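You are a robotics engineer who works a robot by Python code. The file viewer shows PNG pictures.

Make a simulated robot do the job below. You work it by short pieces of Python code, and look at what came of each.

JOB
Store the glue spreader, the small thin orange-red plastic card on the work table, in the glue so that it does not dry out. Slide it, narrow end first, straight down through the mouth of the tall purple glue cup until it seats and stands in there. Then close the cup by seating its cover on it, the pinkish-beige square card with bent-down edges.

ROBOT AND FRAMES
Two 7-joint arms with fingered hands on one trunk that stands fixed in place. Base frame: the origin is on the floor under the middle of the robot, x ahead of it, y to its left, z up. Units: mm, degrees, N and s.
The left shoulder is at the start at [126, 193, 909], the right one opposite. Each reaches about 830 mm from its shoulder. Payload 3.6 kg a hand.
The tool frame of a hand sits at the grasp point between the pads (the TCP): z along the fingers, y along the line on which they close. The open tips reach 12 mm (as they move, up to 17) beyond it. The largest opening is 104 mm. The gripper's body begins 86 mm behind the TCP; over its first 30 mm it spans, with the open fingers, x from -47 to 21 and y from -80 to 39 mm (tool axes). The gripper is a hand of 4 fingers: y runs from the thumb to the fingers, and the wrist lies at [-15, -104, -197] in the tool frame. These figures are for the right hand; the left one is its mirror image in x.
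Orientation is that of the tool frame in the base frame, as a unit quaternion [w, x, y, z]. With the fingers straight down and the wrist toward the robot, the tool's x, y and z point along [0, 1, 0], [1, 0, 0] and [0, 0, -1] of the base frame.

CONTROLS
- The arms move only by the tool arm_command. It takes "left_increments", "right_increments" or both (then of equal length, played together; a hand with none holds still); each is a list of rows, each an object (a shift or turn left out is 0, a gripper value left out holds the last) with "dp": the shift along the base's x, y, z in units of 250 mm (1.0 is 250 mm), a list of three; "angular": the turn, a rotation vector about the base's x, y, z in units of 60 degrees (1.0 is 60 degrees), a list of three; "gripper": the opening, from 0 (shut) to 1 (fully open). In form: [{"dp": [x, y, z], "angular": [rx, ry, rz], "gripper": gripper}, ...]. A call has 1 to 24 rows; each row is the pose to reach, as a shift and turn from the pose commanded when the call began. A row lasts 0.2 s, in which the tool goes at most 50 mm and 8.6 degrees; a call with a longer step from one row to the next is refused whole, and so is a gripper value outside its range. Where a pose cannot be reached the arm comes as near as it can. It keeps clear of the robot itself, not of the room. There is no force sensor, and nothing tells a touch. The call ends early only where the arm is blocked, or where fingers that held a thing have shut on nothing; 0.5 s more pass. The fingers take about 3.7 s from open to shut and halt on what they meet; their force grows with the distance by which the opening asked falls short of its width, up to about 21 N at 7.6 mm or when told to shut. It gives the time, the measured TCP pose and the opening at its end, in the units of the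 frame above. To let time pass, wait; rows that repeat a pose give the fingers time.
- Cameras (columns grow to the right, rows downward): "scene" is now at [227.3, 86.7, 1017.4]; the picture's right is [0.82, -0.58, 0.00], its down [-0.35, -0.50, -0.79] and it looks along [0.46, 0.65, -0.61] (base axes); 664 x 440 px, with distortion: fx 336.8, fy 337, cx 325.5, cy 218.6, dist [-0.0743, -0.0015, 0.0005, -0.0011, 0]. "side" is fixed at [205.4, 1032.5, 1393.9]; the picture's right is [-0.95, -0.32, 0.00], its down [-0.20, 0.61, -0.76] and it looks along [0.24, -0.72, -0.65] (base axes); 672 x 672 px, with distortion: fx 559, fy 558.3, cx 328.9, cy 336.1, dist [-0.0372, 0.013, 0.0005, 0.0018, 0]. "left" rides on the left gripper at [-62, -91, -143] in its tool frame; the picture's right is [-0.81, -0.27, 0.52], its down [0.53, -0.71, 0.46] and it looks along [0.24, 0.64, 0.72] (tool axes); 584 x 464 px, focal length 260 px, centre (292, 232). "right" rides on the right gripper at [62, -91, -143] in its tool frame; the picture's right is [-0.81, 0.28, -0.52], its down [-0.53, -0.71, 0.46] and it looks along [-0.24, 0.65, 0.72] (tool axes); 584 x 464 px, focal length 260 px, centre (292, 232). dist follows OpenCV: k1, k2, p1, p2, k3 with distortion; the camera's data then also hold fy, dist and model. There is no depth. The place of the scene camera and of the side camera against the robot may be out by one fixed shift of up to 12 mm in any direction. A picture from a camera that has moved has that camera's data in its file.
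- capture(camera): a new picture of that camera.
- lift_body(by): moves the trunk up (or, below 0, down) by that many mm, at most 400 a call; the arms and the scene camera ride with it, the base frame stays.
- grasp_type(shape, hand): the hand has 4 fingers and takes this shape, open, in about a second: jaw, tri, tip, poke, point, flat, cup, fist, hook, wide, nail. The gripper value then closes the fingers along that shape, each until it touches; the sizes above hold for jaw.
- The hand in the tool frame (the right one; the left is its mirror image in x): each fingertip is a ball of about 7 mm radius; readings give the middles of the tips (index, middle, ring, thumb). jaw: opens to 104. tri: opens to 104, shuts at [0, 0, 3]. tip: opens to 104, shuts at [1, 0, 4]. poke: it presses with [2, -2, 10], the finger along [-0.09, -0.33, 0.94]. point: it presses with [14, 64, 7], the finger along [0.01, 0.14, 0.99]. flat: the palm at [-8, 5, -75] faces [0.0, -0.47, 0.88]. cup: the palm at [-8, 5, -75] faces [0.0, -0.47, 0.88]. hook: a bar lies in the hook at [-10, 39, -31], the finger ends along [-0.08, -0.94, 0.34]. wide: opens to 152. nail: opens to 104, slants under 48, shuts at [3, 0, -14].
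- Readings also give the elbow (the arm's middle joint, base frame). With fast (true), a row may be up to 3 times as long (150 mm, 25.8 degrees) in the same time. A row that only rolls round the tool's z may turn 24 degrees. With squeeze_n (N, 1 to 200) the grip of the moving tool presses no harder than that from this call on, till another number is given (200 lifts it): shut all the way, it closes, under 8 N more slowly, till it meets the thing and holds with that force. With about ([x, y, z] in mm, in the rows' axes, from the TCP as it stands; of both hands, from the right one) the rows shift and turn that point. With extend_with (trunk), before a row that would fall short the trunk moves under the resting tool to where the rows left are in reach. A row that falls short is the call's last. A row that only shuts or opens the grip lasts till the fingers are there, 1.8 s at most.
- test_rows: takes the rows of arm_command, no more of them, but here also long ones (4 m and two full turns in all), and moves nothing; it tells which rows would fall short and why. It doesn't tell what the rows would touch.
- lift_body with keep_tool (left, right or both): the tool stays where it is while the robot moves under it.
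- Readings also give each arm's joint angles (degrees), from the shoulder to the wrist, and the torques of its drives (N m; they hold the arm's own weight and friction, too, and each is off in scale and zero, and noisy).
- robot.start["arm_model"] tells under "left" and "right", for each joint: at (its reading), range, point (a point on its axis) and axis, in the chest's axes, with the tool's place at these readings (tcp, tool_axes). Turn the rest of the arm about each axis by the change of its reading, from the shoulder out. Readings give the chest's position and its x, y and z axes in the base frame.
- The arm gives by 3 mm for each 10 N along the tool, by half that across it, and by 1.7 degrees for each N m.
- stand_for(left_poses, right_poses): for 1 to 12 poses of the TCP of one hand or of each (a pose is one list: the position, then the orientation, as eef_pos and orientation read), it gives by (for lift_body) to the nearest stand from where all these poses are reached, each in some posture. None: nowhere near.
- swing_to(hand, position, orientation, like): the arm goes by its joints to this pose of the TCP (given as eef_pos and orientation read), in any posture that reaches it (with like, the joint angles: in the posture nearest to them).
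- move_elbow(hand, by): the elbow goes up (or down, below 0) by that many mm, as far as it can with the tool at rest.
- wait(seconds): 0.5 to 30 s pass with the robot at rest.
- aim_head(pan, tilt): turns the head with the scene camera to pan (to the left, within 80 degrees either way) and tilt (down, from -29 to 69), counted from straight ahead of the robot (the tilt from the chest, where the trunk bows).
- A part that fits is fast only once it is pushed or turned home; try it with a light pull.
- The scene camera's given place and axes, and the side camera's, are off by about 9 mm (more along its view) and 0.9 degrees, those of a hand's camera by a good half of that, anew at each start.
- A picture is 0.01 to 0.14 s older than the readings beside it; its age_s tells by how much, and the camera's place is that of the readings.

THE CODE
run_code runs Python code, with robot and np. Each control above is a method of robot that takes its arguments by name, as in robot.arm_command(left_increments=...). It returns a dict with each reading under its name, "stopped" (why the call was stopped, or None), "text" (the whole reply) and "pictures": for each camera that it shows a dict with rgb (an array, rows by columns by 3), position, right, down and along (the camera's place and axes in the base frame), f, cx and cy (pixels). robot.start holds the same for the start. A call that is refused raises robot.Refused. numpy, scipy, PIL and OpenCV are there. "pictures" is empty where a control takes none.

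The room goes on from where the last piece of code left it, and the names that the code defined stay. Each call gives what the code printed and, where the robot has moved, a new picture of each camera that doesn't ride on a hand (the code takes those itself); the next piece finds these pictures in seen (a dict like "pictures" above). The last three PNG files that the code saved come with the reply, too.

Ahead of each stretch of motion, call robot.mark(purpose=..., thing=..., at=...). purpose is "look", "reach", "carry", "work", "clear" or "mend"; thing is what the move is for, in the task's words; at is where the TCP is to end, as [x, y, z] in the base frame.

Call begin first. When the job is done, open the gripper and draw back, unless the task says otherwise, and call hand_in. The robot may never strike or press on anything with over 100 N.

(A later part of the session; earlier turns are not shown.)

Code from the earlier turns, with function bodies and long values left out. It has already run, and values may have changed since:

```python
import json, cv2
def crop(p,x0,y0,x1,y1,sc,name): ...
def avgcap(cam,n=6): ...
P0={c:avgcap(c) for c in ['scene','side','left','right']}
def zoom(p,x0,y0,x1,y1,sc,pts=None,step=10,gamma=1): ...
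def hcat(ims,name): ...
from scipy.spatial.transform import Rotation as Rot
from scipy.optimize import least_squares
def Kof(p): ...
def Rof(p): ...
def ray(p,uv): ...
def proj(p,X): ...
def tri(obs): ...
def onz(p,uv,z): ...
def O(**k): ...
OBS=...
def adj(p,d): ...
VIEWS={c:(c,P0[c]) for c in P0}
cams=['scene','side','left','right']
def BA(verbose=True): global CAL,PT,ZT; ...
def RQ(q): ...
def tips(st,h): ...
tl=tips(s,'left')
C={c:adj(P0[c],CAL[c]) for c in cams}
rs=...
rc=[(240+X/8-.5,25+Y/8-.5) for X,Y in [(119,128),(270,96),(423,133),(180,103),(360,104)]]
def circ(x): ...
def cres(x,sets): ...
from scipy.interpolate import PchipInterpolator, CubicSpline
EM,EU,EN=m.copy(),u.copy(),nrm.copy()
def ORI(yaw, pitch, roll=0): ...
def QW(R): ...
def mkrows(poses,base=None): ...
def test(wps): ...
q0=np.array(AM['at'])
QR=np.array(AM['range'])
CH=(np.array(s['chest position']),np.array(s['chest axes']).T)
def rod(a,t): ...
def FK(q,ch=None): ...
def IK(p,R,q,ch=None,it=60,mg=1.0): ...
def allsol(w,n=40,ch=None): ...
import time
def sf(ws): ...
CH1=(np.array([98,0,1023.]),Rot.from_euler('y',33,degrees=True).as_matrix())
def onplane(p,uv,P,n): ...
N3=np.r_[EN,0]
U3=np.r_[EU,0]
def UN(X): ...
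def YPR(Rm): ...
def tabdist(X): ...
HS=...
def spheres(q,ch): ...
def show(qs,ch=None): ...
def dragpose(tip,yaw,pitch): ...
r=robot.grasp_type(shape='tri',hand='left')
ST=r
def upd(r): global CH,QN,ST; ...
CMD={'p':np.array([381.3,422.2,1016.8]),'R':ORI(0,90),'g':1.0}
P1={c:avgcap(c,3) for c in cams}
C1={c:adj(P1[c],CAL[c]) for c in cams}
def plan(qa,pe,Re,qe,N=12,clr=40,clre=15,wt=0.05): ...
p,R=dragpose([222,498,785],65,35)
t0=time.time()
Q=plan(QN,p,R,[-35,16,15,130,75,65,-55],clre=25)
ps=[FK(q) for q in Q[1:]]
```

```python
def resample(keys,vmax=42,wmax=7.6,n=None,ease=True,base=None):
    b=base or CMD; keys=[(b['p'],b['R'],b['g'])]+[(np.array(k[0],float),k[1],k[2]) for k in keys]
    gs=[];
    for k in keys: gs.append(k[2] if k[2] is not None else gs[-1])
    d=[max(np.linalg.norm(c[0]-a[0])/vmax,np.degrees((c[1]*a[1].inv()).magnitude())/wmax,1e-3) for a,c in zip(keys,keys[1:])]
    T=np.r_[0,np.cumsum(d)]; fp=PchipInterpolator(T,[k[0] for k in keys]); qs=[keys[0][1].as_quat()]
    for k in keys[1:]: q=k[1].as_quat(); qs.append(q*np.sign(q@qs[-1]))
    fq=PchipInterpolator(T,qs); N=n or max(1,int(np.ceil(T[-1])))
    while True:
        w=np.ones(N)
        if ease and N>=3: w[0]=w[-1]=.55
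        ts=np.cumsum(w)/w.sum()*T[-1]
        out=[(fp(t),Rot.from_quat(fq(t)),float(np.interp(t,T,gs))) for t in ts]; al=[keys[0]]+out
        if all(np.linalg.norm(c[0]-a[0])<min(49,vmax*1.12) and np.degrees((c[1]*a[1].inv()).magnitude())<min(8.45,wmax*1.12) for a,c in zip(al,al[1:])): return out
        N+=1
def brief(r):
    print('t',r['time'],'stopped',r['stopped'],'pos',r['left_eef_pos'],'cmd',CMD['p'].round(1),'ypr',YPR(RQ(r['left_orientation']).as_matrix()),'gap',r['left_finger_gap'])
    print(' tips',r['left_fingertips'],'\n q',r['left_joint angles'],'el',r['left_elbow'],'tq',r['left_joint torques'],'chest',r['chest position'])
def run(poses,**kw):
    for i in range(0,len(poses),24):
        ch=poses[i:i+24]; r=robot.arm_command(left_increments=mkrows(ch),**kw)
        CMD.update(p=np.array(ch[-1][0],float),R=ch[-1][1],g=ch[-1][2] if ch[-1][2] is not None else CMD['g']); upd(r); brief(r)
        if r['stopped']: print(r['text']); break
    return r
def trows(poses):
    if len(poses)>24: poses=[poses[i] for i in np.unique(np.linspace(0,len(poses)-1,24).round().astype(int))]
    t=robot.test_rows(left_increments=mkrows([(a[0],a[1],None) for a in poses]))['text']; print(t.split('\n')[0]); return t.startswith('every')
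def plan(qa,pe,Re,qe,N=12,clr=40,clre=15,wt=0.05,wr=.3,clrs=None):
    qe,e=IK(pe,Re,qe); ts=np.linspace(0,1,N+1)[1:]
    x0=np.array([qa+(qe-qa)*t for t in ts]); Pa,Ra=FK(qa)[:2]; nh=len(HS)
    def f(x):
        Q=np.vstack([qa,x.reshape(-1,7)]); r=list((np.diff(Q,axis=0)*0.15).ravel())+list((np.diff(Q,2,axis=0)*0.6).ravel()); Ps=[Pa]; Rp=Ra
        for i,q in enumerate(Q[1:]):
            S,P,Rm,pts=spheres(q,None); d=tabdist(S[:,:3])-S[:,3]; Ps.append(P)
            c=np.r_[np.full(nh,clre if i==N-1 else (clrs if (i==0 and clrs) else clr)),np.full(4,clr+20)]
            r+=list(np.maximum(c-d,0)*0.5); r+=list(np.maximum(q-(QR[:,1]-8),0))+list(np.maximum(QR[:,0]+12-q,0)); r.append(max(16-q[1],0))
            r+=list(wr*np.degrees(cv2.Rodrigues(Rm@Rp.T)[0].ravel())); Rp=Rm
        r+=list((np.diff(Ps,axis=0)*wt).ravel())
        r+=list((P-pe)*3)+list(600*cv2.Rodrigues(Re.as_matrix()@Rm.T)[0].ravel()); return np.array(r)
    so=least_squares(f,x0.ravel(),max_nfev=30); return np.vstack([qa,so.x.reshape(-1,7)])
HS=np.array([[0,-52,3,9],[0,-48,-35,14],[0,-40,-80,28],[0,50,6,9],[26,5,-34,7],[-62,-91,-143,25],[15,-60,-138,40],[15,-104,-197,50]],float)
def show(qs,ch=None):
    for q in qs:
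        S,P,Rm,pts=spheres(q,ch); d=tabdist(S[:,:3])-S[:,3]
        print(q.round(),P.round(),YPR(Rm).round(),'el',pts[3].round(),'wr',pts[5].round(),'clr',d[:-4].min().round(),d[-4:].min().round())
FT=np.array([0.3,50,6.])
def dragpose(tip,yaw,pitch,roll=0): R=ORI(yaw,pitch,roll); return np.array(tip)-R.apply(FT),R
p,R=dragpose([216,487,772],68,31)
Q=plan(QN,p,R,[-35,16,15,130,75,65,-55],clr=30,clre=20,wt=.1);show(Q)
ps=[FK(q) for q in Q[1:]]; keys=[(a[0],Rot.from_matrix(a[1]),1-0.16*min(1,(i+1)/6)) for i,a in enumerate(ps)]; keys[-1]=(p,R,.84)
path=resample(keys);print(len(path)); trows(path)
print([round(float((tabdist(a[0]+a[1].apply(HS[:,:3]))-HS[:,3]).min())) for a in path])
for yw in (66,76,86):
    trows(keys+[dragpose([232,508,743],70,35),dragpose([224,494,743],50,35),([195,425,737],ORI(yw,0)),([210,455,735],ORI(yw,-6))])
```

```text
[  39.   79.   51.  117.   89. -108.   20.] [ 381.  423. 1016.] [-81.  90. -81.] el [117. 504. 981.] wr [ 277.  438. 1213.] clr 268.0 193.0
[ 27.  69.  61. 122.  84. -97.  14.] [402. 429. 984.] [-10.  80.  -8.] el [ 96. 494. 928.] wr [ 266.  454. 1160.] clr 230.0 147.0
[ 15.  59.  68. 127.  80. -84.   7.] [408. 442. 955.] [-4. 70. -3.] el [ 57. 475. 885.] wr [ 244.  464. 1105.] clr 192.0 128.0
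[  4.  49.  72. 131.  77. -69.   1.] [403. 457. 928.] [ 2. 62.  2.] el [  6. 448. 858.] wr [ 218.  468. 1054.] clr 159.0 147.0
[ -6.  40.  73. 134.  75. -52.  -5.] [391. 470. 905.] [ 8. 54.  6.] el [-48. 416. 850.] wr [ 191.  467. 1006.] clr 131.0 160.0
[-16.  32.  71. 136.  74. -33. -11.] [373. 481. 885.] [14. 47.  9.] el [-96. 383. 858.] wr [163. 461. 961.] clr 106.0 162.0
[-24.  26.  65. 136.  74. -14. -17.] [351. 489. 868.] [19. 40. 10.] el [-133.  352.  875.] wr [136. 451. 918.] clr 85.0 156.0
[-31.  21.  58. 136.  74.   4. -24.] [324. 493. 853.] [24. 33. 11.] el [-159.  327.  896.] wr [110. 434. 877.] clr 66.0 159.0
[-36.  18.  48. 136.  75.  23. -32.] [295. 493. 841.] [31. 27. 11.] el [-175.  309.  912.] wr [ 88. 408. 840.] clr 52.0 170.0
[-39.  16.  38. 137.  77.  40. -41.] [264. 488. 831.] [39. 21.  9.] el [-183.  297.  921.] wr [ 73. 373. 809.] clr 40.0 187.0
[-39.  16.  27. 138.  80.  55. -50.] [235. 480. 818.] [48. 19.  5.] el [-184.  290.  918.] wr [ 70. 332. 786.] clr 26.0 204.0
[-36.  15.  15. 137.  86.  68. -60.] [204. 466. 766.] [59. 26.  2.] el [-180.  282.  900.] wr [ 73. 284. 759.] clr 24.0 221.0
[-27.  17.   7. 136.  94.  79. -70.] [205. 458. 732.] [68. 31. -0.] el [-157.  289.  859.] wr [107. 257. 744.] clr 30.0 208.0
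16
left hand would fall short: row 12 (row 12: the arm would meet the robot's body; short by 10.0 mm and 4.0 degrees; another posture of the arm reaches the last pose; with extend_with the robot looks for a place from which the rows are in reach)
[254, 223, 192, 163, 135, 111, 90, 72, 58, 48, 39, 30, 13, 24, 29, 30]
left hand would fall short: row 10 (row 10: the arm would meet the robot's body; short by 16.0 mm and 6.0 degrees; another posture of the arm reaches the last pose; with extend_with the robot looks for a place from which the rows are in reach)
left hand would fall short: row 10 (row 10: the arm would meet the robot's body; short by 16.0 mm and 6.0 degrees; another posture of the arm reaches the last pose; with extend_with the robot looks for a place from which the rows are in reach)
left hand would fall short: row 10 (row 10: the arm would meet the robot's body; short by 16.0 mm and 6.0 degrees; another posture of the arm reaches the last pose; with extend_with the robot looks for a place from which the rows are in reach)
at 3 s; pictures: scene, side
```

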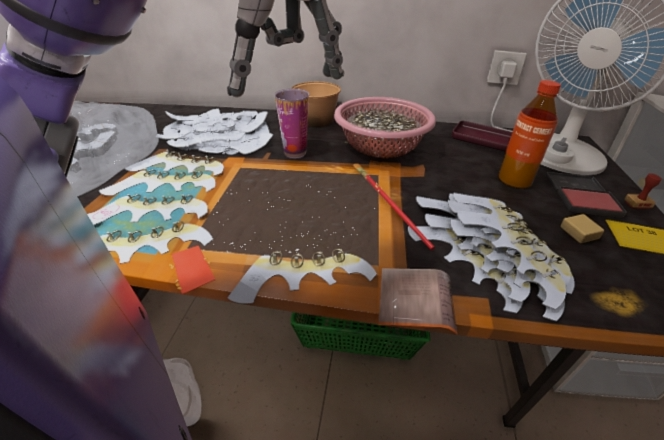

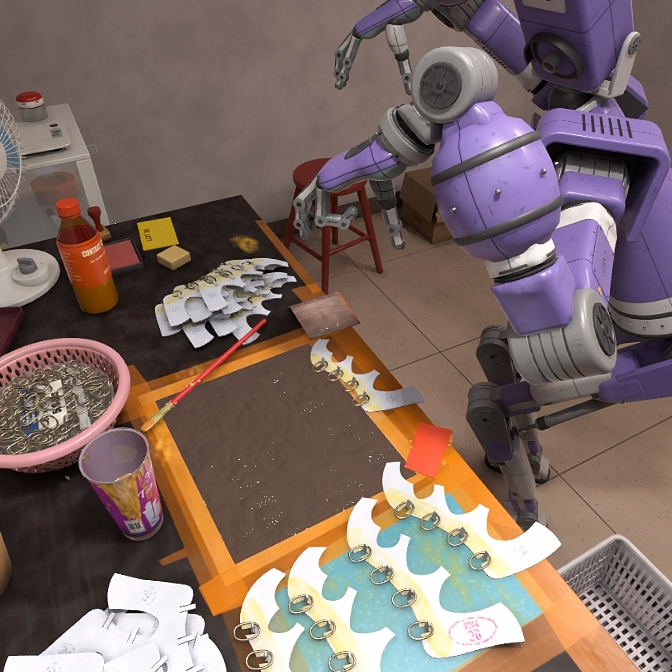

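```python
def K(x,y,z,yaw,pitch,roll=0,g=None): return (np.array([x,y,z],float),ORI(yaw,pitch,roll),g)
def tq(poses):
    if len(poses)>24: poses=[poses[i] for i in np.unique(np.linspace(0,len(poses)-1,24).round().astype(int))]
    return robot.test_rows(left_increments=mkrows([(a[0],a[1],None) for a in poses]))['text'].split('\n')[0].replace('left hand would fall short','')[:110]
def clrs(path): return [round(float((tabdist(a[0]+a[1].apply(HS[:,:3]))-HS[:,3]).min())) for a in path]
tail=[dragpose([232,508,743],70,35),dragpose([224,494,743],50,35),([195,425,737],ORI(66,0)),([210,455,735],ORI(66,-6))]
for dy in (0,25,50):
  for ro in (0,12,24):
    for dpi in (0,8):
        keys=[K(420,440+.4*dy,955,0,66+dpi/2,0,.93),K(405,470+.8*dy,900,14,42+dpi,ro*.6,.84),K(320,492+dy,858,32,22+dpi,ro),K(215,488+.7*dy,815,52,16+dpi,ro*.7),K(188,468+.25*dy,768,63,25+dpi/3,ro*.3),(p,R,.84)]
        path=resample(keys); print(dy,ro,dpi,len(path),min(clrs(path)),tq(path+tail))
```

```text
0 0 0 17 16 every row is in reach
0 0 8 15 23 : row 11 (row 11: the arm would meet the robot's body; short by 34.0 mm and 6.0 degrees; another posture of th
0 12 0 17 15 every row is in reach
0 12 8 16 21 : row 13 (row 13: the arm would meet the robot's body; short by 20.0 mm and 5.0 degrees; another posture of th
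0 24 0 18 17 every row is in reach
0 24 8 17 23 : row 13 (row 13: the arm would meet the robot's body; short by 15.0 mm and 5.0 degrees; another posture of th
25 0 0 17 15 : row 14 (row 14: the arm would meet the robot's body; short by 22.0 mm and 4.0 degrees; another posture of th
25 0 8 16 19 : row 12, 16 (row 12: the arm would meet the robot's body; short by 21.0 mm and 4.0 degrees; another posture o
25 12 0 17 9 every row is in reach
25 12 8 16 16 : row 13 (row 13: the arm would meet the robot's body; short by 16.0 mm and 4.0 degrees; another posture of th
25 24 0 18 14 : row 14 (row 14: the arm would meet the robot's body; short by 4.0 mm and 1.0 degrees; another posture of the
25 24 8 17 17 : row 13, 17 (row 13: the arm would meet the robot's body; short by 23.0 mm and 7.0 degrees; another posture o
50 0 0 17 12 : row 14 (row 14: the arm would meet the robot's body; short by 18.0 mm and 4.0 degrees; another posture of th
50 0 8 16 14 : row 12, 16, 19 (row 12: the arm would meet the robot's body; short by 11.0 mm and 2.0 degrees; another postu
50 12 0 17 7 every row is in reach
50 12 8 16 15 : row 13 (row 13: the arm would meet the robot's body; short by 8.0 mm and 2.0 degrees; another posture of the
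50 24 0 18 7 every row is in reach
50 24 8 17 10 every row is in reach
at 3 s; pictures: scene, side
```

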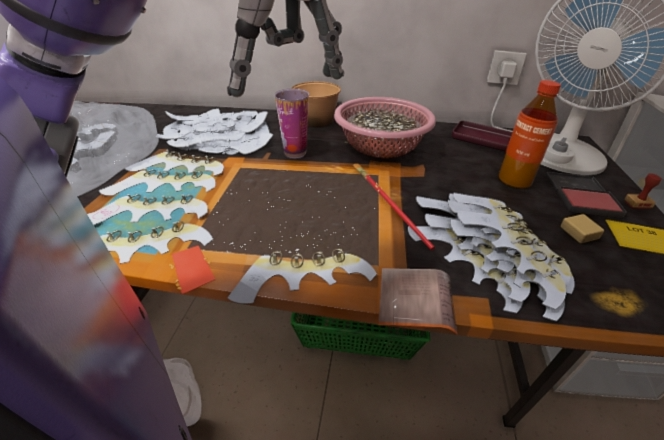

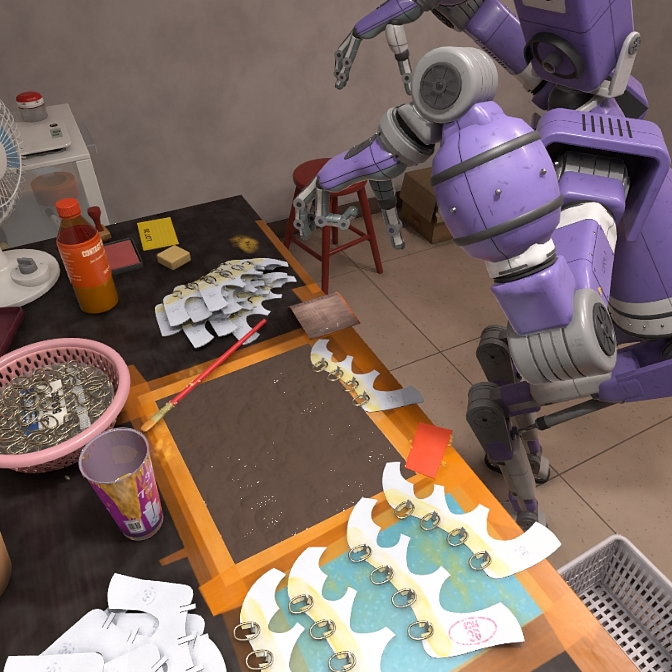

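```python
keys=[K(420,440,955,0,65,0,.93),K(405,470,902,14,40,5,.84),K(320,490,862,32,20,8),K(210,478,818,52,14,6)]
rest=[K(186,462,768,63,23,2),(p,R,.84)]
path=resample(keys); print(len(path),clrs(path)); t=tq(path+rest+tail); print(t)
if t.startswith('every'):
    r=run(path)
    P2={c:avgcap(c,3) for c in ['left','side','scene']}; C2={c:adj(P2[c],CAL[c]) for c in P2}
    zoom(C2['left'],0,0,584,464,3,step=20,pts=proj(C2['left'],[PT[k] for k in ['s1','s2','s3','s4','W3','W4','V1','V2','M2','M3','W5']])).save('a.png')
```

```text
14 [256, 230, 205, 182, 161, 141, 123, 108, 94, 81, 66, 51, 34, 27]
every row is in reach
t 7.2 stopped None pos [210.3, 477.1, 818.2] cmd [210. 478. 818.] ypr [51.84 13.83  6.17] gap 87.5
 tips [[-9.9, 50.5, 4.3], [8.5, 51.3, 3.8], [25.9, -6.8, -54.9], [1.1, -51.4, 3.6]] 
 q [-31.8, 0.4, 30.7, 134.8, 62.6, 48.4, -39.9] el [-183.0, 211.3, 880.7] tq [-7.15, 0.1, 3.21, 3.94, -0.31, 1.01, -0.1] chest [81.7, -0.5, 1027.4]
at 7 s; pictures: scene, side, a.png
```

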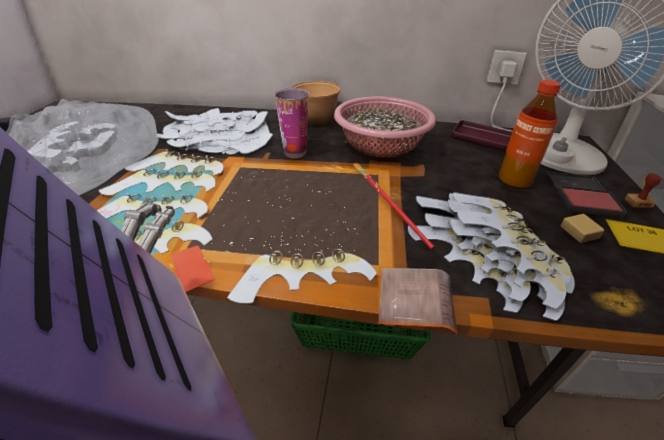

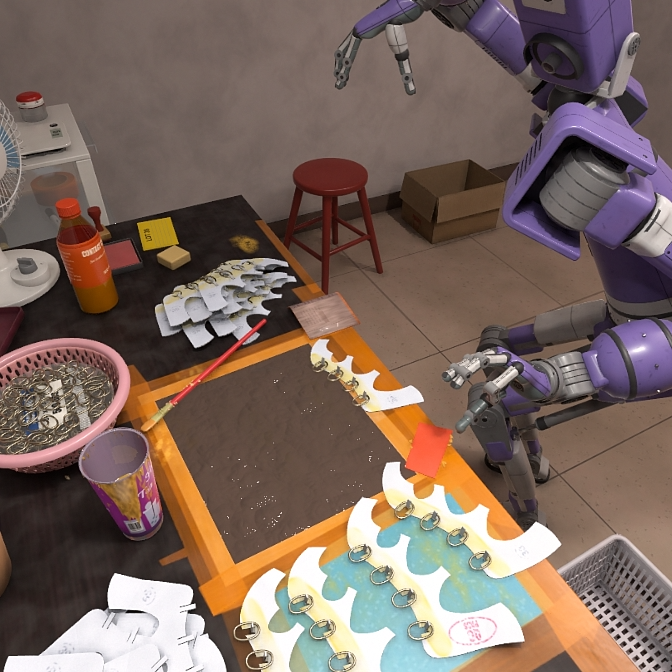

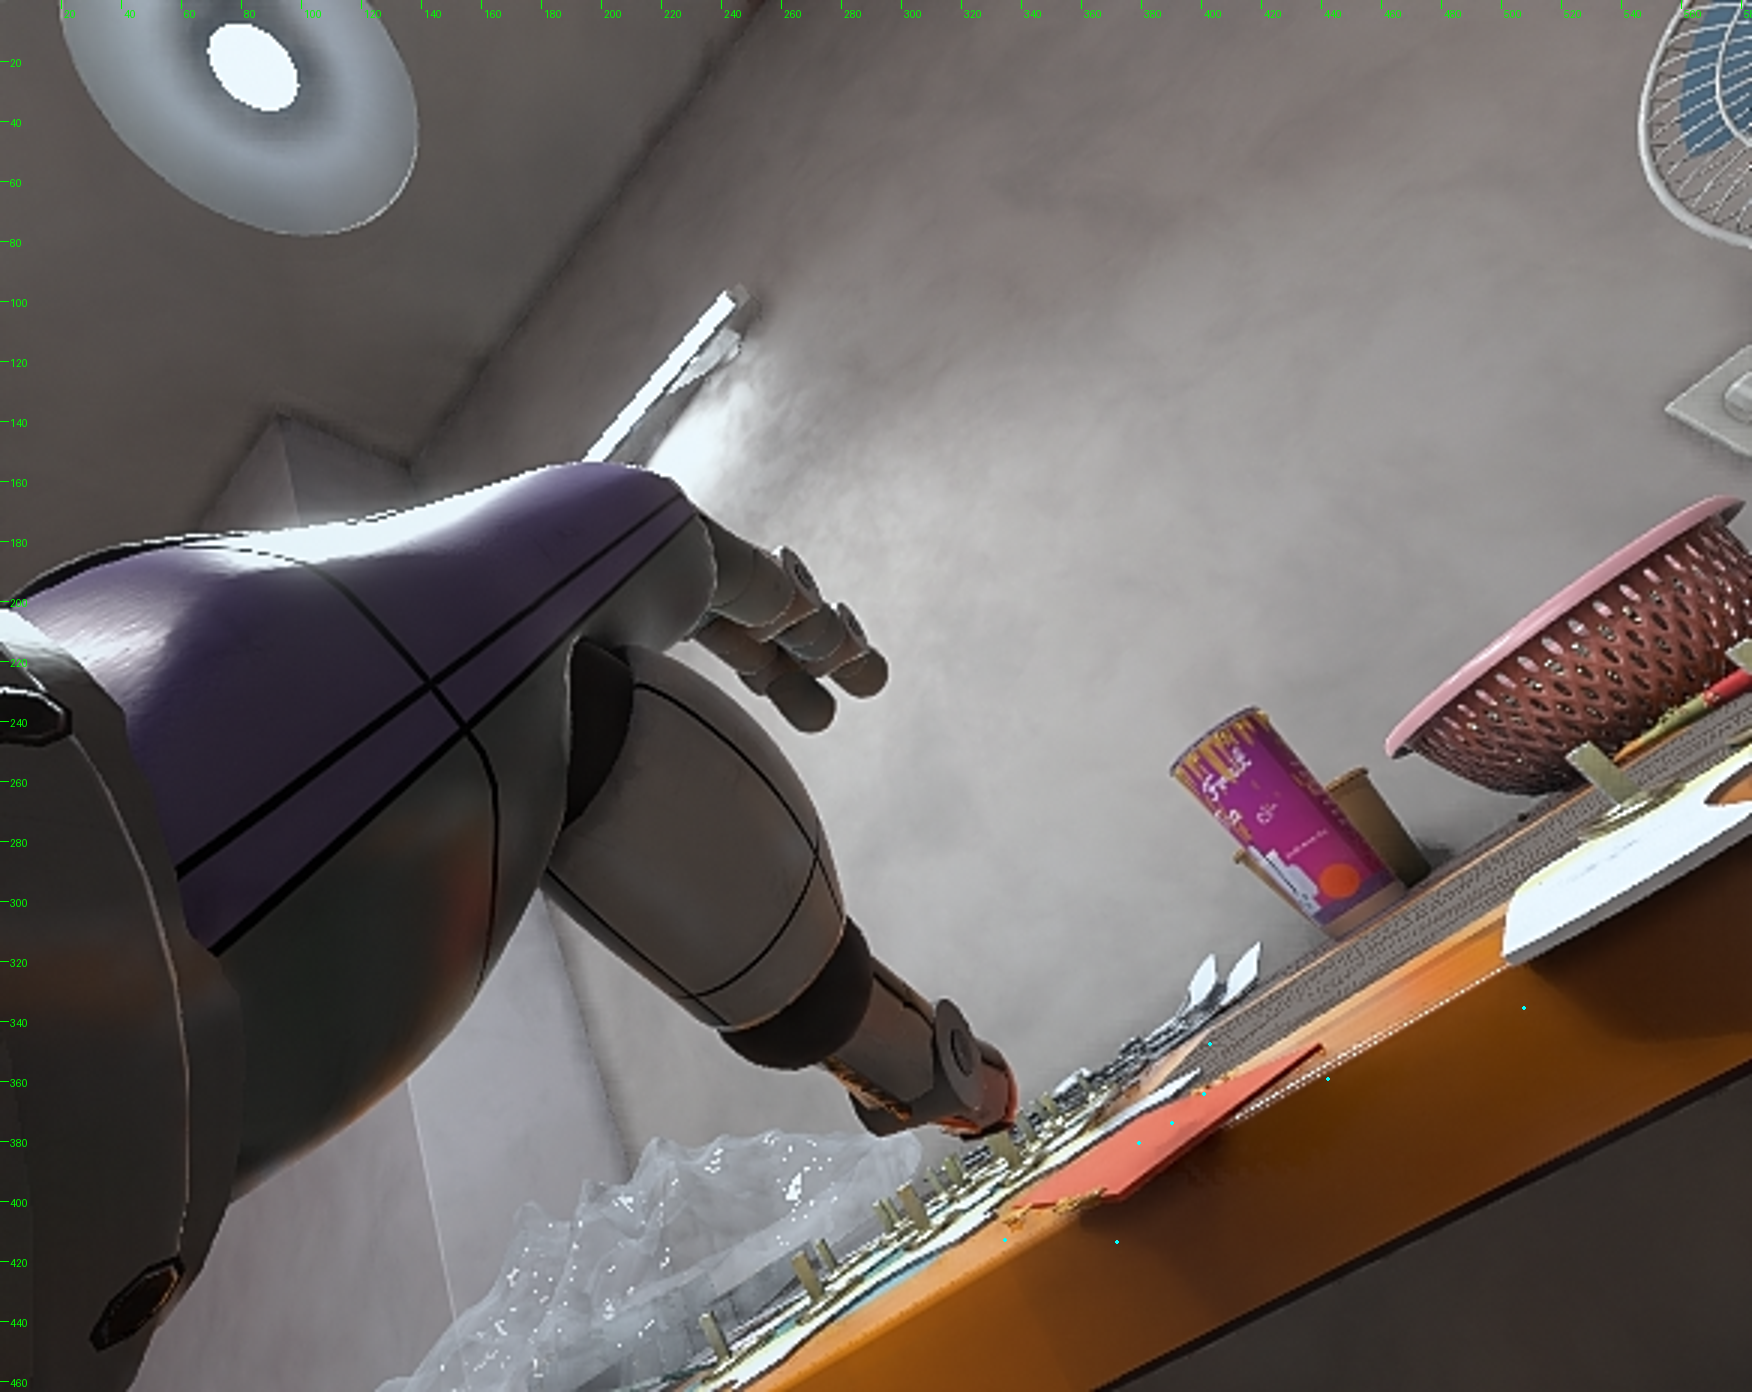

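```python
zoom(C2['left'],320,300,520,425,8).save('a.png')
hcat([zoom(C2['left'],240,190,310,255,10,pts=proj(C2['left'],tips(ST,'left'))),zoom(C2['side'],430,340,530,445,8,pts=proj(C2['side'],tips(ST,'left')))],'b.png')
tr2=tips(ST,'right')
hcat([zoom(C2['scene'],120,190,220,300,8,pts=proj(C2['scene'],np.r_[tips(ST,'left'),[PT[k] for k in ['s1','s2','s3','s4']]])),zoom(C2['side'],325,20,425,110,8,pts=proj(C2['side'],tr2))],'c.png')
ST2=ST
```

```text
at 7 s; pictures: a.png, b.png, c.png
```

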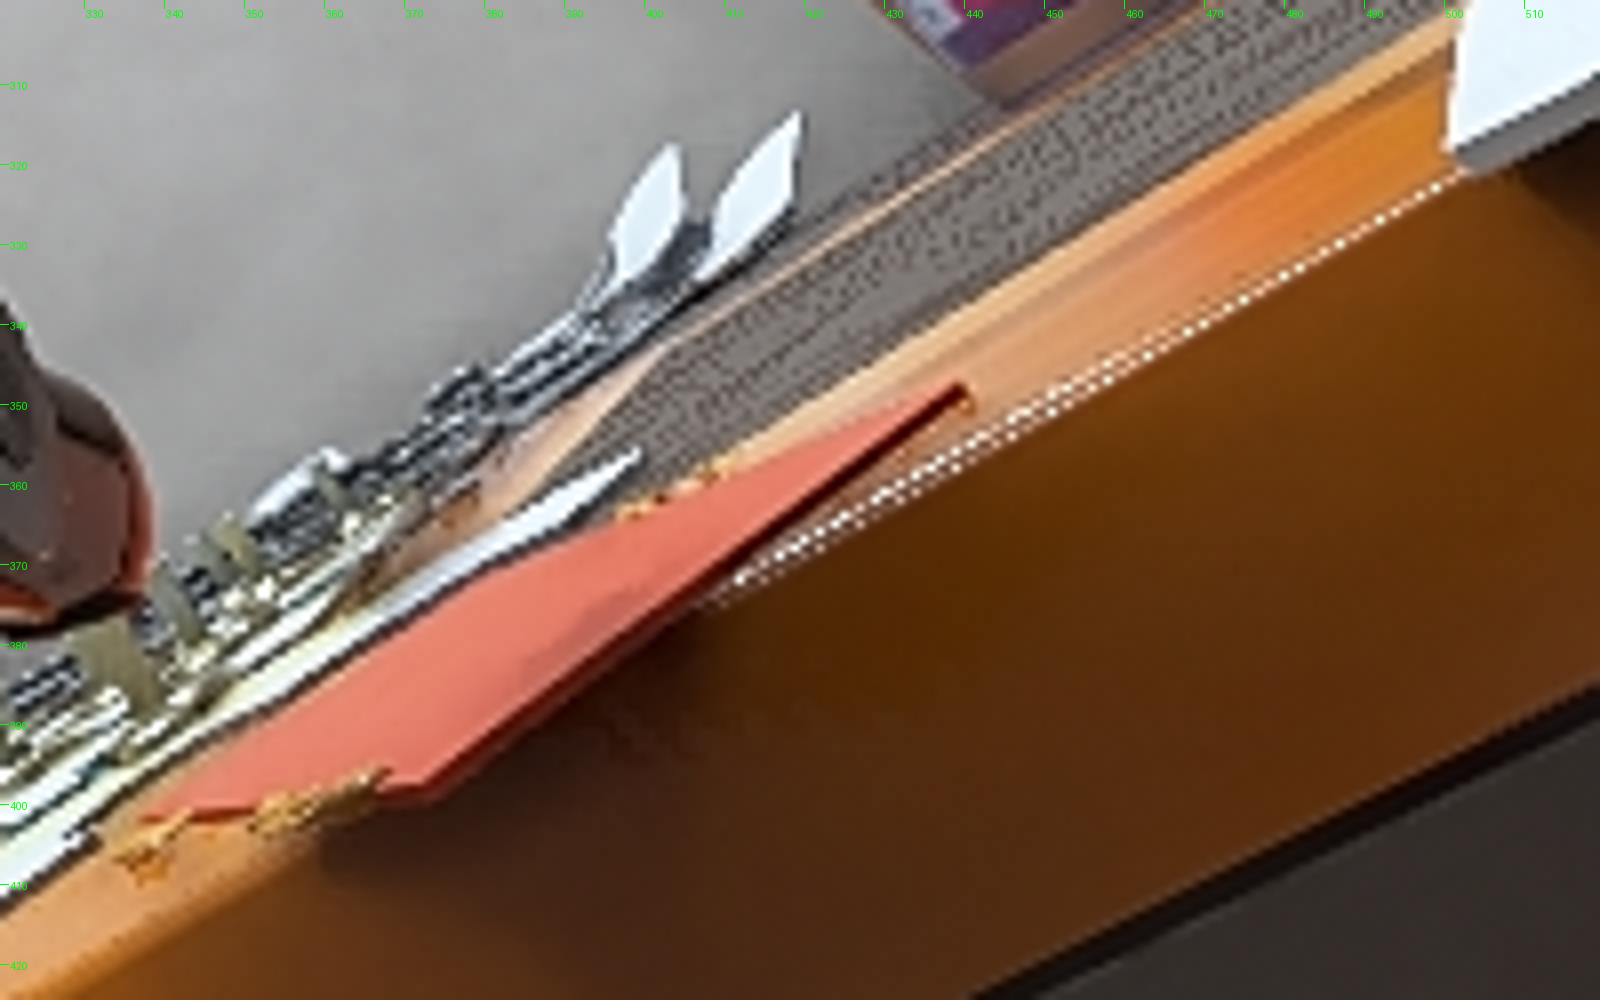

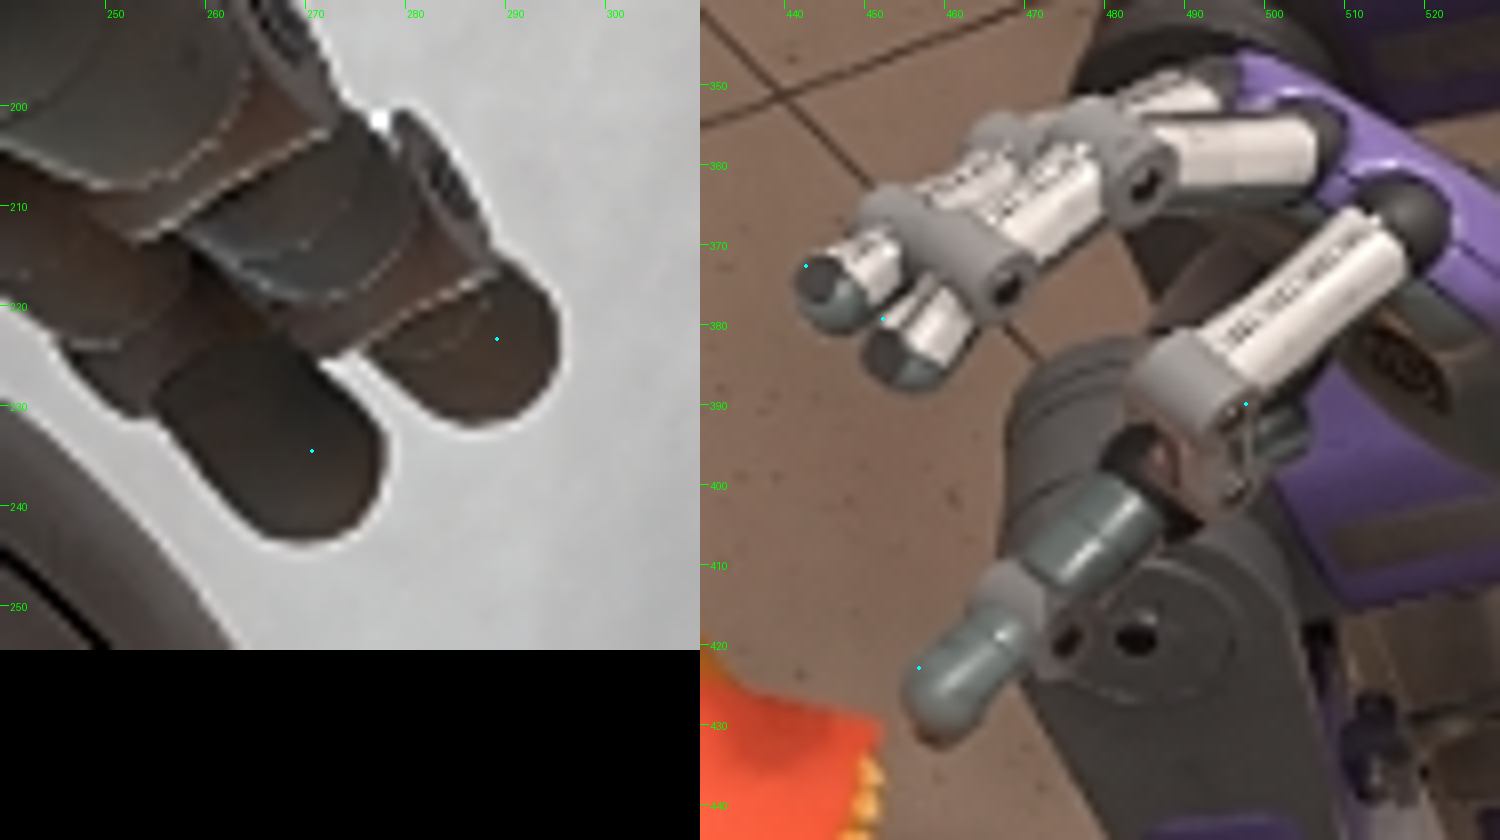

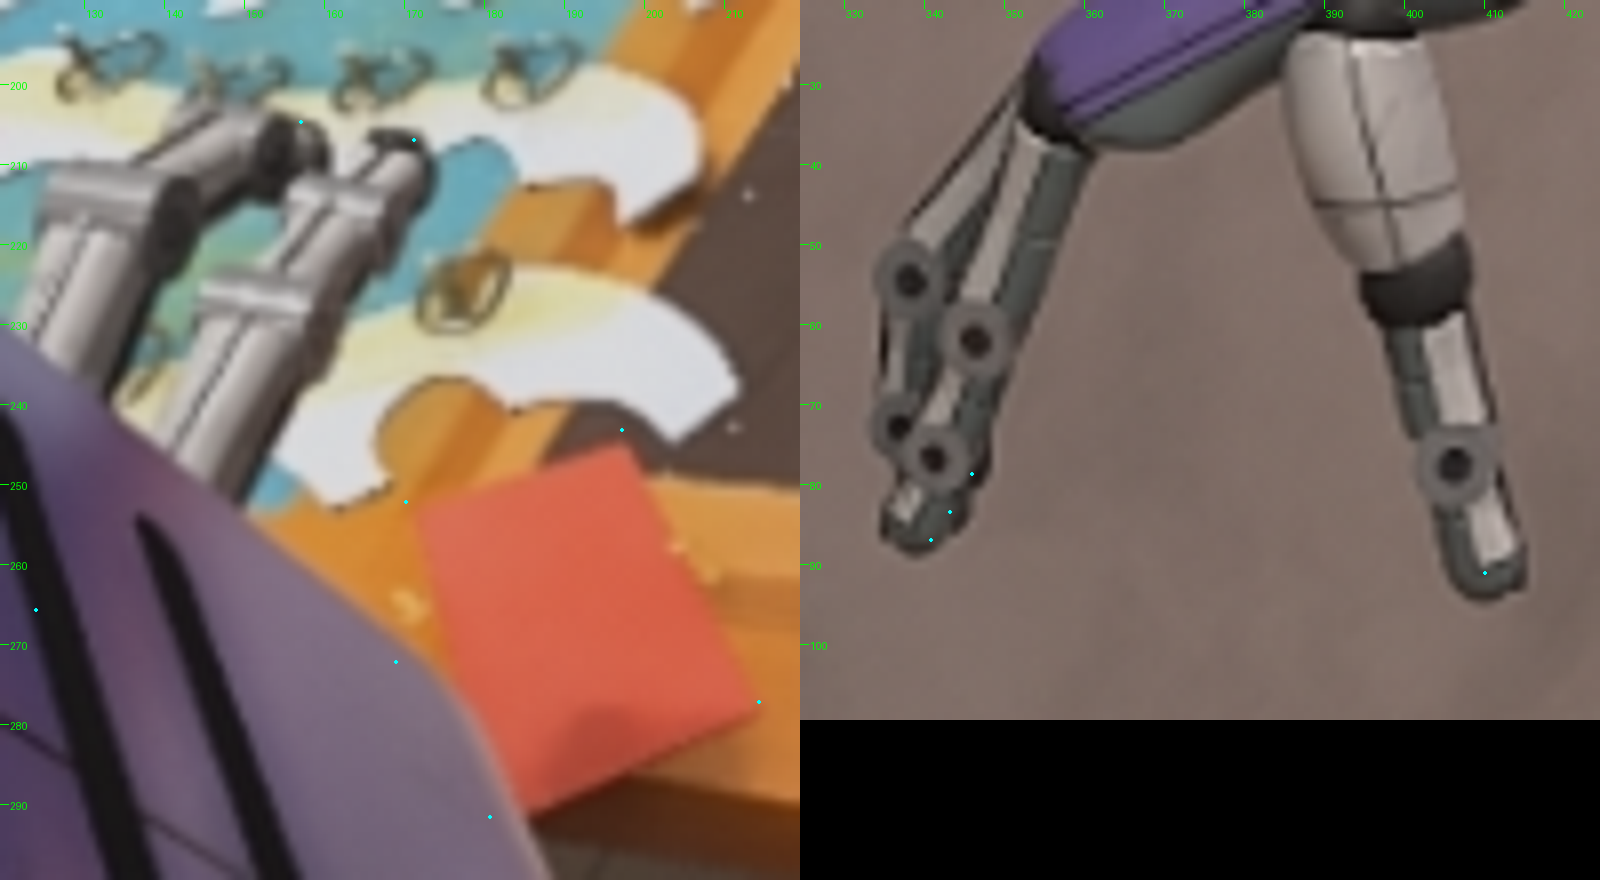

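```python
def px(x0,y0,sc,X,Y,off=0): return (x0+(X-off)/sc-.5,y0+Y/sc-.5)
VIEWS['L2']=('left',P2['left']); VIEWS['S2']=('scene',P2['scene']); VIEWS['S1']=('scene',P1['scene'])
for n,XY in dict(s3=(960,382),s4=(425,785),W3=(1446,152),V1=(640,449),M3=(668,352),s1=(135,819)).items(): OBS[n]['L2']=px(320,300,8,*XY)
for n,XY in dict(s1=(412,511),s2=(626,440),s3=(765,711),V1=(741,390),V2=(674,445)).items(): OBS[n]['S2']=px(120,190,8,*XY)
for n,XY in dict(M3=(273,264),M2=(686,285),Q5=(799,348),Y1=(1366,418),T1=(1018,655),c1=(697,566),W3=(233,654),Q1=(883,531),W1=(661,602),c2=(686,733)).items(): OBS[n]['S1']=px(150,80,3,*XY)
t2=tips(ST2,'left')
t1=np.array([382.1,423.3,1016.6])+ORI(0,90).apply([[-8.4,58.0,3.6],[8.9,58.7,4.2],[24.4,-6.7,-49.4],[0.3,-59.3,1.6]])
A=np.array
KNOWN=[('side',tl[2],A([299.7,238]),1.5),('side',t1[2],A(px(280,120,6,1305,547,870)),1),('side',t1[1],A(px(280,120,6,1025,686,870)),1),
 ('S1',t1[0],A(px(215,0,6,728,438)),1.5),('S1',t1[2],A(px(215,0,6,316,138)),1.5),
 ('L2',t2[0],A(px(240,190,10,474,342)),1),('L2',t2[1],A(px(240,190,10,302,458)),1),
 ('side',t2[0],A(px(430,340,8,837,295,700)),.8),('side',t2[1],A(px(430,340,8,912,353,700)),.8),('side',t2[3],A(px(430,340,8,946,695,700)),1),
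 ('S2',t2[0],A(px(120,190,8,405,173)),1.5),('side',tr2[0],A(px(325,20,8,920,526,800)),1)]
BA()
def recal():
    global C,EM,EU,EN,N3,U3
    C={c:adj(P0[c],CAL[c]) for c in cams}
    E=A([onz(C['side'],uv,ZT) for uv in [(422.3,410),(434.5,425.3),(451.5,445.5),(469.5,466.5),O(DA=(1160,630))['side'],O(DA=(1345,852))['side'],O(DA=(975,415))['side']]])
    EM=E[:,:2].mean(0);EU=np.linalg.svd(E[:,:2]-EM)[2][0];EU*=np.sign(EU[0]);EN=A([-EU[1],EU[0]]);N3=np.r_[EN,0];U3=np.r_[EU,0];print(EM,EN)
recal()
for v,X,uv,sg in KNOWN: print(v,proj(adj(VIEWS[v][1],CAL[VIEWS[v][0]]),X)[0]-uv)
for n in ['s1','s2','s3','s4']: print(n,UN(PT[n]))
L2=adj(P2['left'],CAL['left'])
for XY in [(740,582),(1100,378),(1450,180),(200,890)]: print(UN(onplane(L2,px(320,300,8,*XY),np.r_[EM,0],N3)))
for XY in [(980,995),(1590,683)]: print(UN(onplane(L2,px(320,300,8,*XY),np.r_[EM,0],N3)))
so=least_squares(lambda x:cres(x,[(C['side'],rs),(C['scene'],rc)]),[560,740,880,44],diff_step=1e-4);print(so.x);RIM=so.x
```

```text
rms 0.6427283705898197 max 2.8944978934117644 ZT 740.6124245310237 0.5654886371300857
{'scene': array([ 1.42,  0.54, 14.63, -0.8 , -0.15, -0.14]), 'side': array([-4.09, -1.8 , 20.26, -0.71,  0.17,  0.14]), 'left': array([-0.84,  0.87,  4.76,  0.11, -0.04,  0.46]), 'right': array([-1.65, -0.38, -0.67, -0.45, -0.46,  0.15])}
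T1 [560.95 203.97 740.  ] [0.87 0.91 0.68]
T2 [516.23 204.15 740.45] [0.8  0.85 0.64]
Y1 [913.34 174.59 741.21] [1.66 1.49 0.78]
Y2 [995.49  73.76 740.77] [2.15 1.88 0.75]
Y3 [935.27  25.46 740.6 ] [2.01 1.86 0.74]
Y4 [854.34 126.08 740.71] [1.58 1.43 0.71]
T3 [738.24 -19.76 740.55] [1.55 1.68 0.74]
M1 [475.22 343.34 740.61] [0.6  0.75 0.6 ]
M2 [656.83 544.69 740.33] [0.89 1.13 0.66]
M3 [425.05 745.42 740.89] [0.66 0.98 0.54]
W1 [442.88 325.61 743.08] [0.59 0.71 0.66]
W2 [459.68 330.6  743.38] [0.62 0.73 0.68]
W3 [259.56 416.51 742.98] [0.42 0.52 0.42]
W4 [285.32 388.87 741.75] [0.47 0.62 0.65]
W5 [338.62 378.26 742.6 ] [0.5  0.64 0.66]
W6 [349.8  372.76 742.52] [0.5  0.65 0.66]
W7 [390.9  354.11 742.61] [0.56 0.68 0.68]
W8 [402.05 353.11 742.94] [0.58 0.69 0.68]
c1 [474.64 334.63 742.41] [0.63 0.75 0.67]
c2 [403.98 264.37 741.7 ] [0.64 0.68 0.71]
c3 [474.71 193.91 743.96] [1.15 0.9  1.43]
Q1 [572.21 295.64 741.7 ] [0.83 0.89 0.74]
Q2 [570.92 282.53 741.79] [0.85 0.89 0.79]
Q3 [567.07 238.14 742.41] [0.91 0.9  0.78]
Q4 [571.19 226.66 741.34] [0.94 0.91 0.79]
Q5 [647.64 428.21 754.24] [0.88 1.03 0.77]
s1 [218.59 550.96 742.57] [0.42 0.83 0.39]
s2 [261.57 546.29 742.84] [0.48 0.79 0.59]
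s3 [258.07 459.28 742.45] [0.4 0.6 0.4]
s4 [208.57 459.96 742.39] [0.45 0.77 0.4 ]
V1 [286.93 547.23 743.53] [0.39 0.69 0.4 ]
V2 [269.49 539.34 742.85] [0.48 0.79 0.6 ]
[305.94 386.59] [0.7  0.71]
side [-0.12  0.62]
side [-0.85 -1.29]
side [-0.72 -0.02]
S1 [-0.26  0.93]
S1 [-0.2   1.59]
L2 [1.48 0.5 ]
L2 [0.06 0.29]
side [-1.33  0.09]
side [-0.81 -0.28]
side [-0.83  0.92]
S2 [-0.45  0.4 ]
side [1.15 0.56]
s1 [-177.81   55.05    1.96]
s2 [-144.03   82.03    2.23]
s3 [-85.2   17.83   1.83]
s4 [-120.78  -16.57    1.78]
[-101.8     0.      0.48]
[-76.36   0.     0.14]
[-54.13  -0.    -0.17]
[-145.97    0.      0.97]
[-104.3     0.    -22.63]
[-66.68  -0.   -22.49]
[558.99 733.85 882.59  38.24]
at 7 s; pictures: none, as the robot has not moved
```

```python
FT=A([-0.7,50.9,4.1])
keys=[K(188,460,782,61,19,3),(*dragpose([215,485,786],67,29,0),None),(*dragpose([234,505,762],69.5,34,-1.5),None),(*dragpose([237.5,510,751.5],70,35,-2),None)]
tail=[dragpose([237.5,510,747],70,35,-2),dragpose([223.5,505,747],50,35,-2),([195,440,742],ORI(66,0)),([206,466,742],ORI(66,-6))]
path=resample(keys,vmax=22,wmax=6); print(len(path),clrs(path)); t=tq(path+tail); print(t)
def look(n=2,cs=('left','side','scene')):
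    global PN,CN
    PN={c:avgcap(c,n) for c in cs}; CN={c:adj(PN[c],CAL[c]) for c in PN}
if t.startswith('every'):
    robot.mark(purpose='reach',thing='glue spreader',at=list(map(float,keys[-1][0].round())))
    r=run(path); look(); T=tips(ST,'left'); print(T); SP=[PT[k] for k in ['s1','s2','s3','s4']]
    zoom(CN['left'],180,140,440,400,5,step=20,pts=proj(CN['left'],np.r_[T,SP])).save('a.png')
    hcat([zoom(CN['side'],385,395,495,495,7,pts=proj(CN['side'],np.r_[T,SP])),zoom(CN['scene'],140,220,240,320,7,pts=proj(CN['scene'],np.r_[T,SP]))],'b.png')
```

```text
7 [22, 33, 37, 35, 27, 11, 0]
every row is in reach
t 9.0 stopped None pos [228.8, 479.6, 712.0] cmd [227.4 479.  712.2] ypr [69.8  35.01 -2.04] gap 87.5
 tips [[-9.9, 50.5, 4.3], [8.5, 51.3, 3.8], [25.9, -6.8, -54.9], [1.1, -51.4, 3.6]] 
 q [-17.7, 9.1, 13.8, 133.4, 100.5, 68.0, -77.0] el [-136.7, 249.1, 816.0] tq [-5.23, 1.88, 2.54, 4.85, -0.79, 0.6, -0.28] chest [81.4, -0.2, 1028.9]
[[247.68 507.48 751.15]
 [230.29 513.53 751.56]
 [187.68 442.1  737.18]
 [220.32 454.43 667.83]]
at 9 s; pictures: scene, side, a.png, b.png
```

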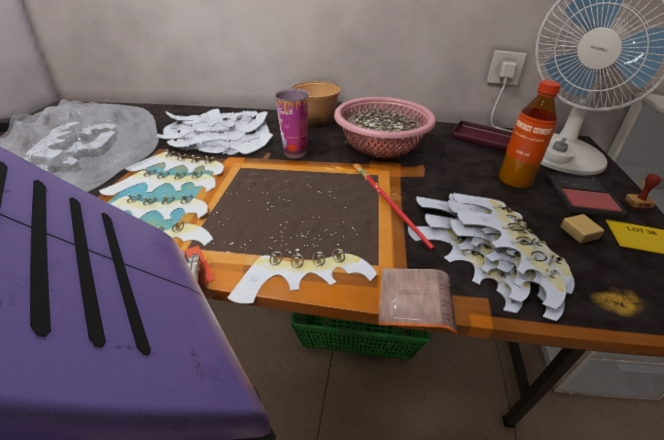

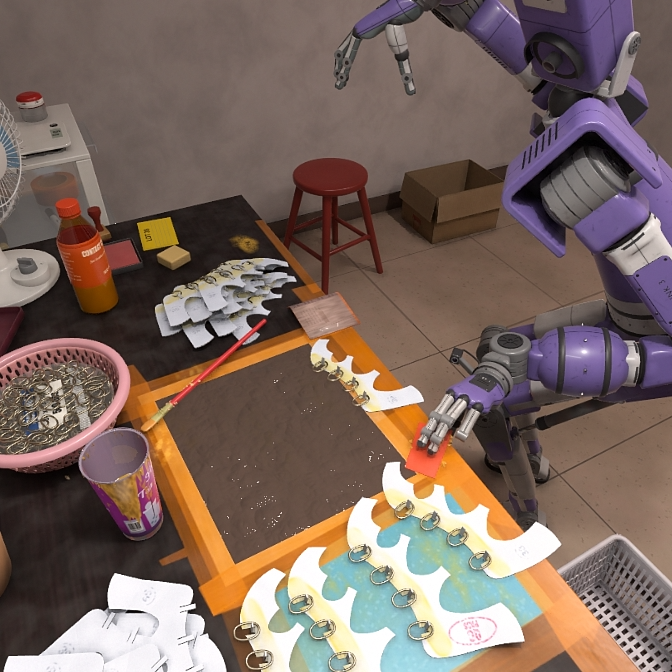

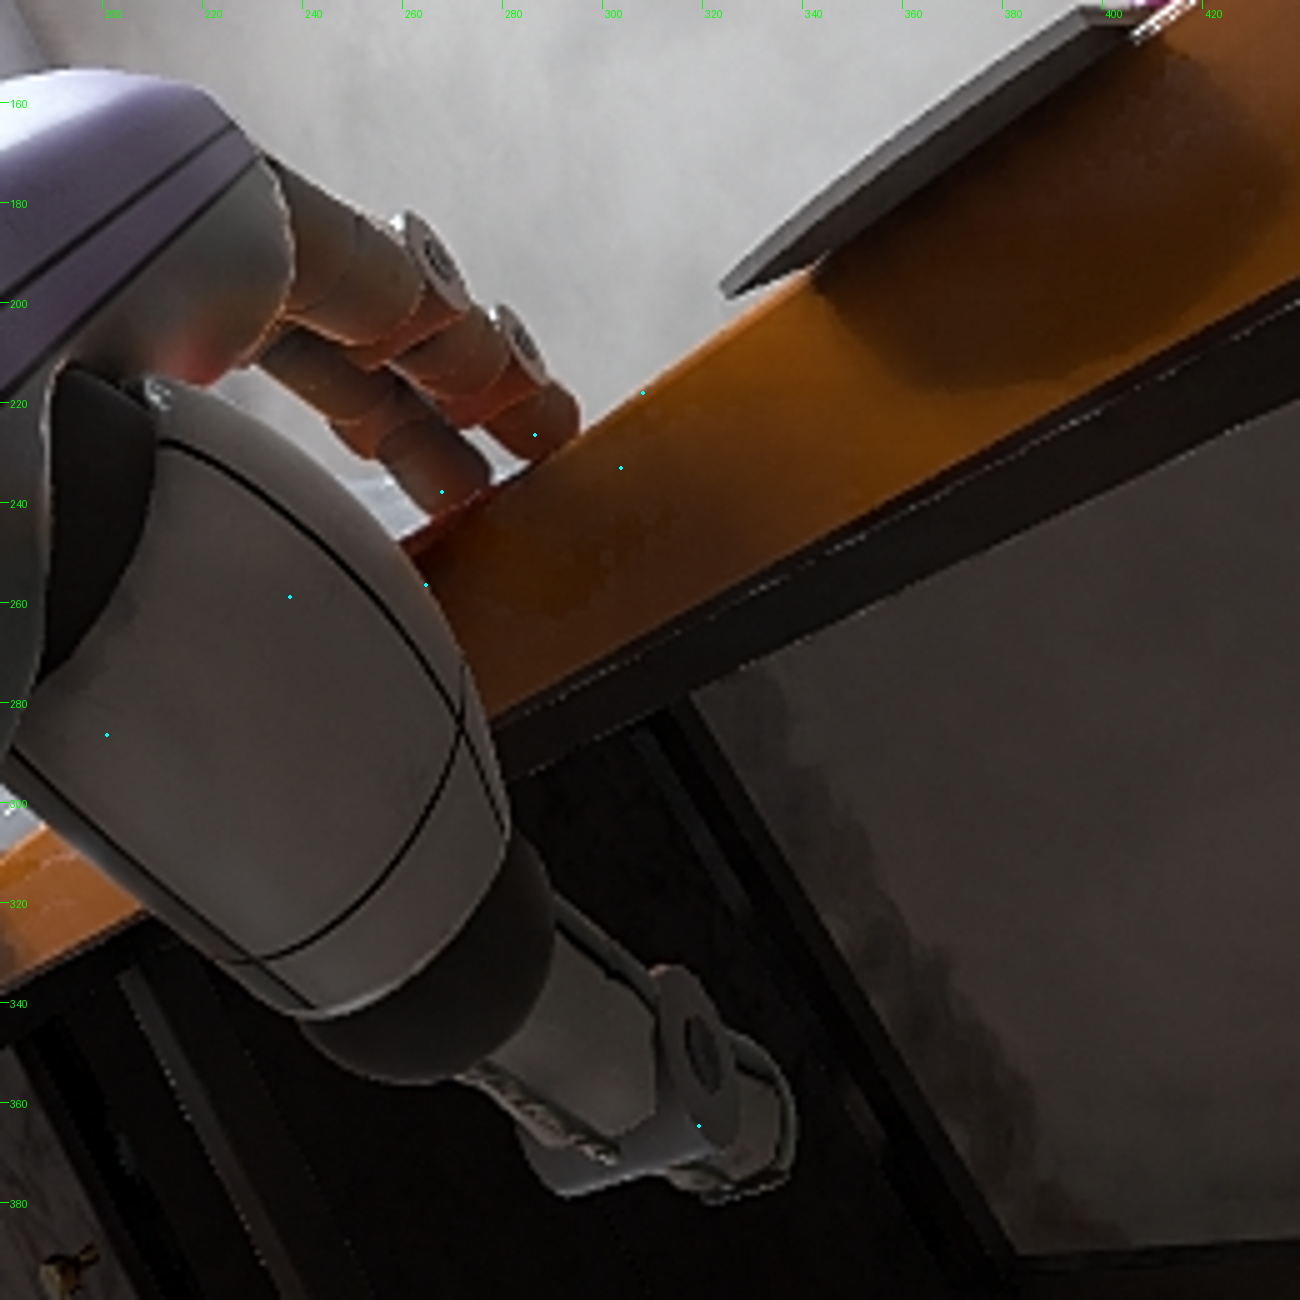

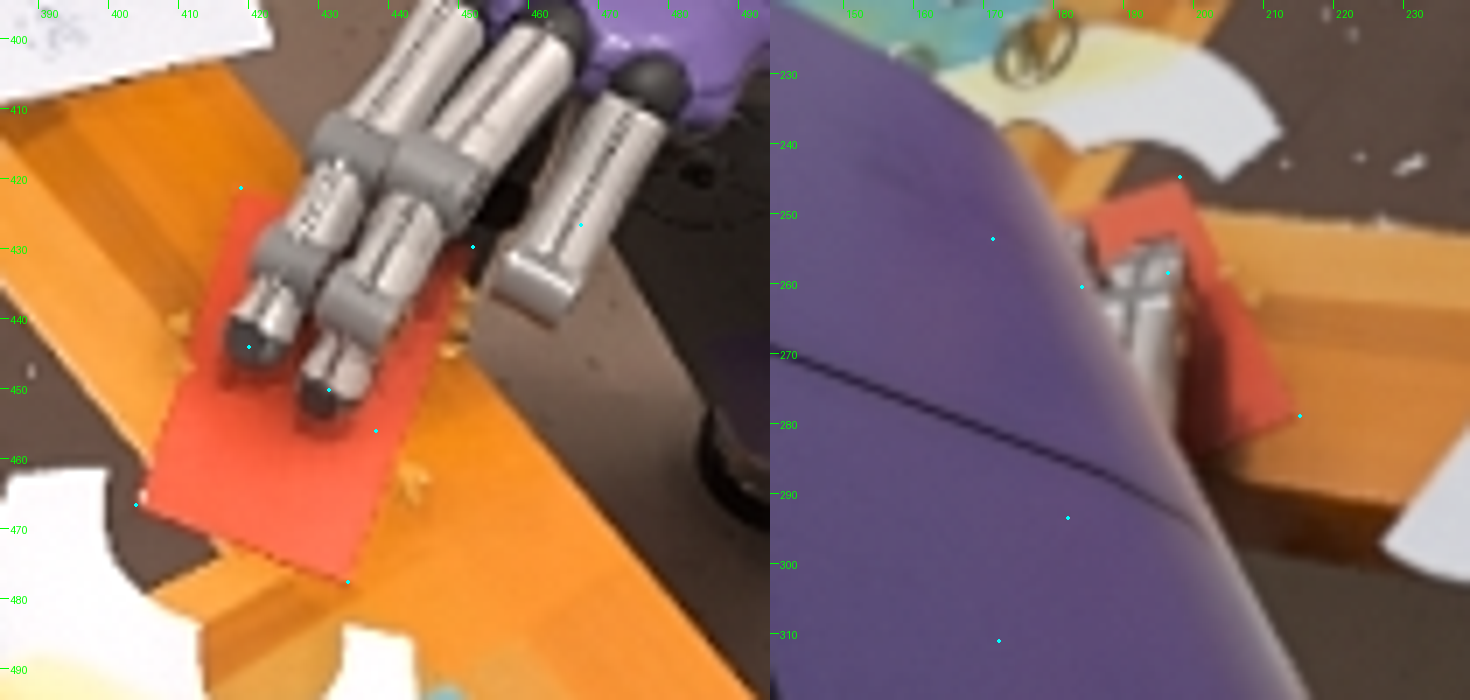

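```python
r=run([(*dragpose([237.5,510,748.8],70,35,-2.5),None),(*dragpose([237.5,510,746.8],70,35,-2.5),None)]); print(tips(ST,'left'))
look(); T=tips(ST,'left')
hcat([zoom(CN['side'],385,395,495,495,7,pts=proj(CN['side'],np.r_[T,SP])),zoom(CN['left'],230,180,330,280,7)],'b.png')
```

```text
t 9.8 stopped None pos [228.1, 479.3, 708.3] cmd [227.8 478.9 707.5] ypr [69.99 35.11 -2.51] gap 87.4
 tips [[-9.9, 50.5, 4.3], [9.9, 52.0, 4.0], [25.9, -6.8, -54.9], [1.1, -51.4, 3.6]] 
 q [-18.0, 12.4, 11.8, 132.6, 101.3, 72.1, -75.4] el [-135.5, 265.7, 816.9] tq [-4.51, 1.22, 2.54, 3.43, -0.68, 0.52, -0.23] chest [81.4, -0.3, 1028.5]
[[246.53 507.47 747.46]
 [227.93 514.38 748.14]
 [187.14 441.57 733.39]
 [220.07 453.9  664.18]]
at 10 s; pictures: scene, side, b.png
```

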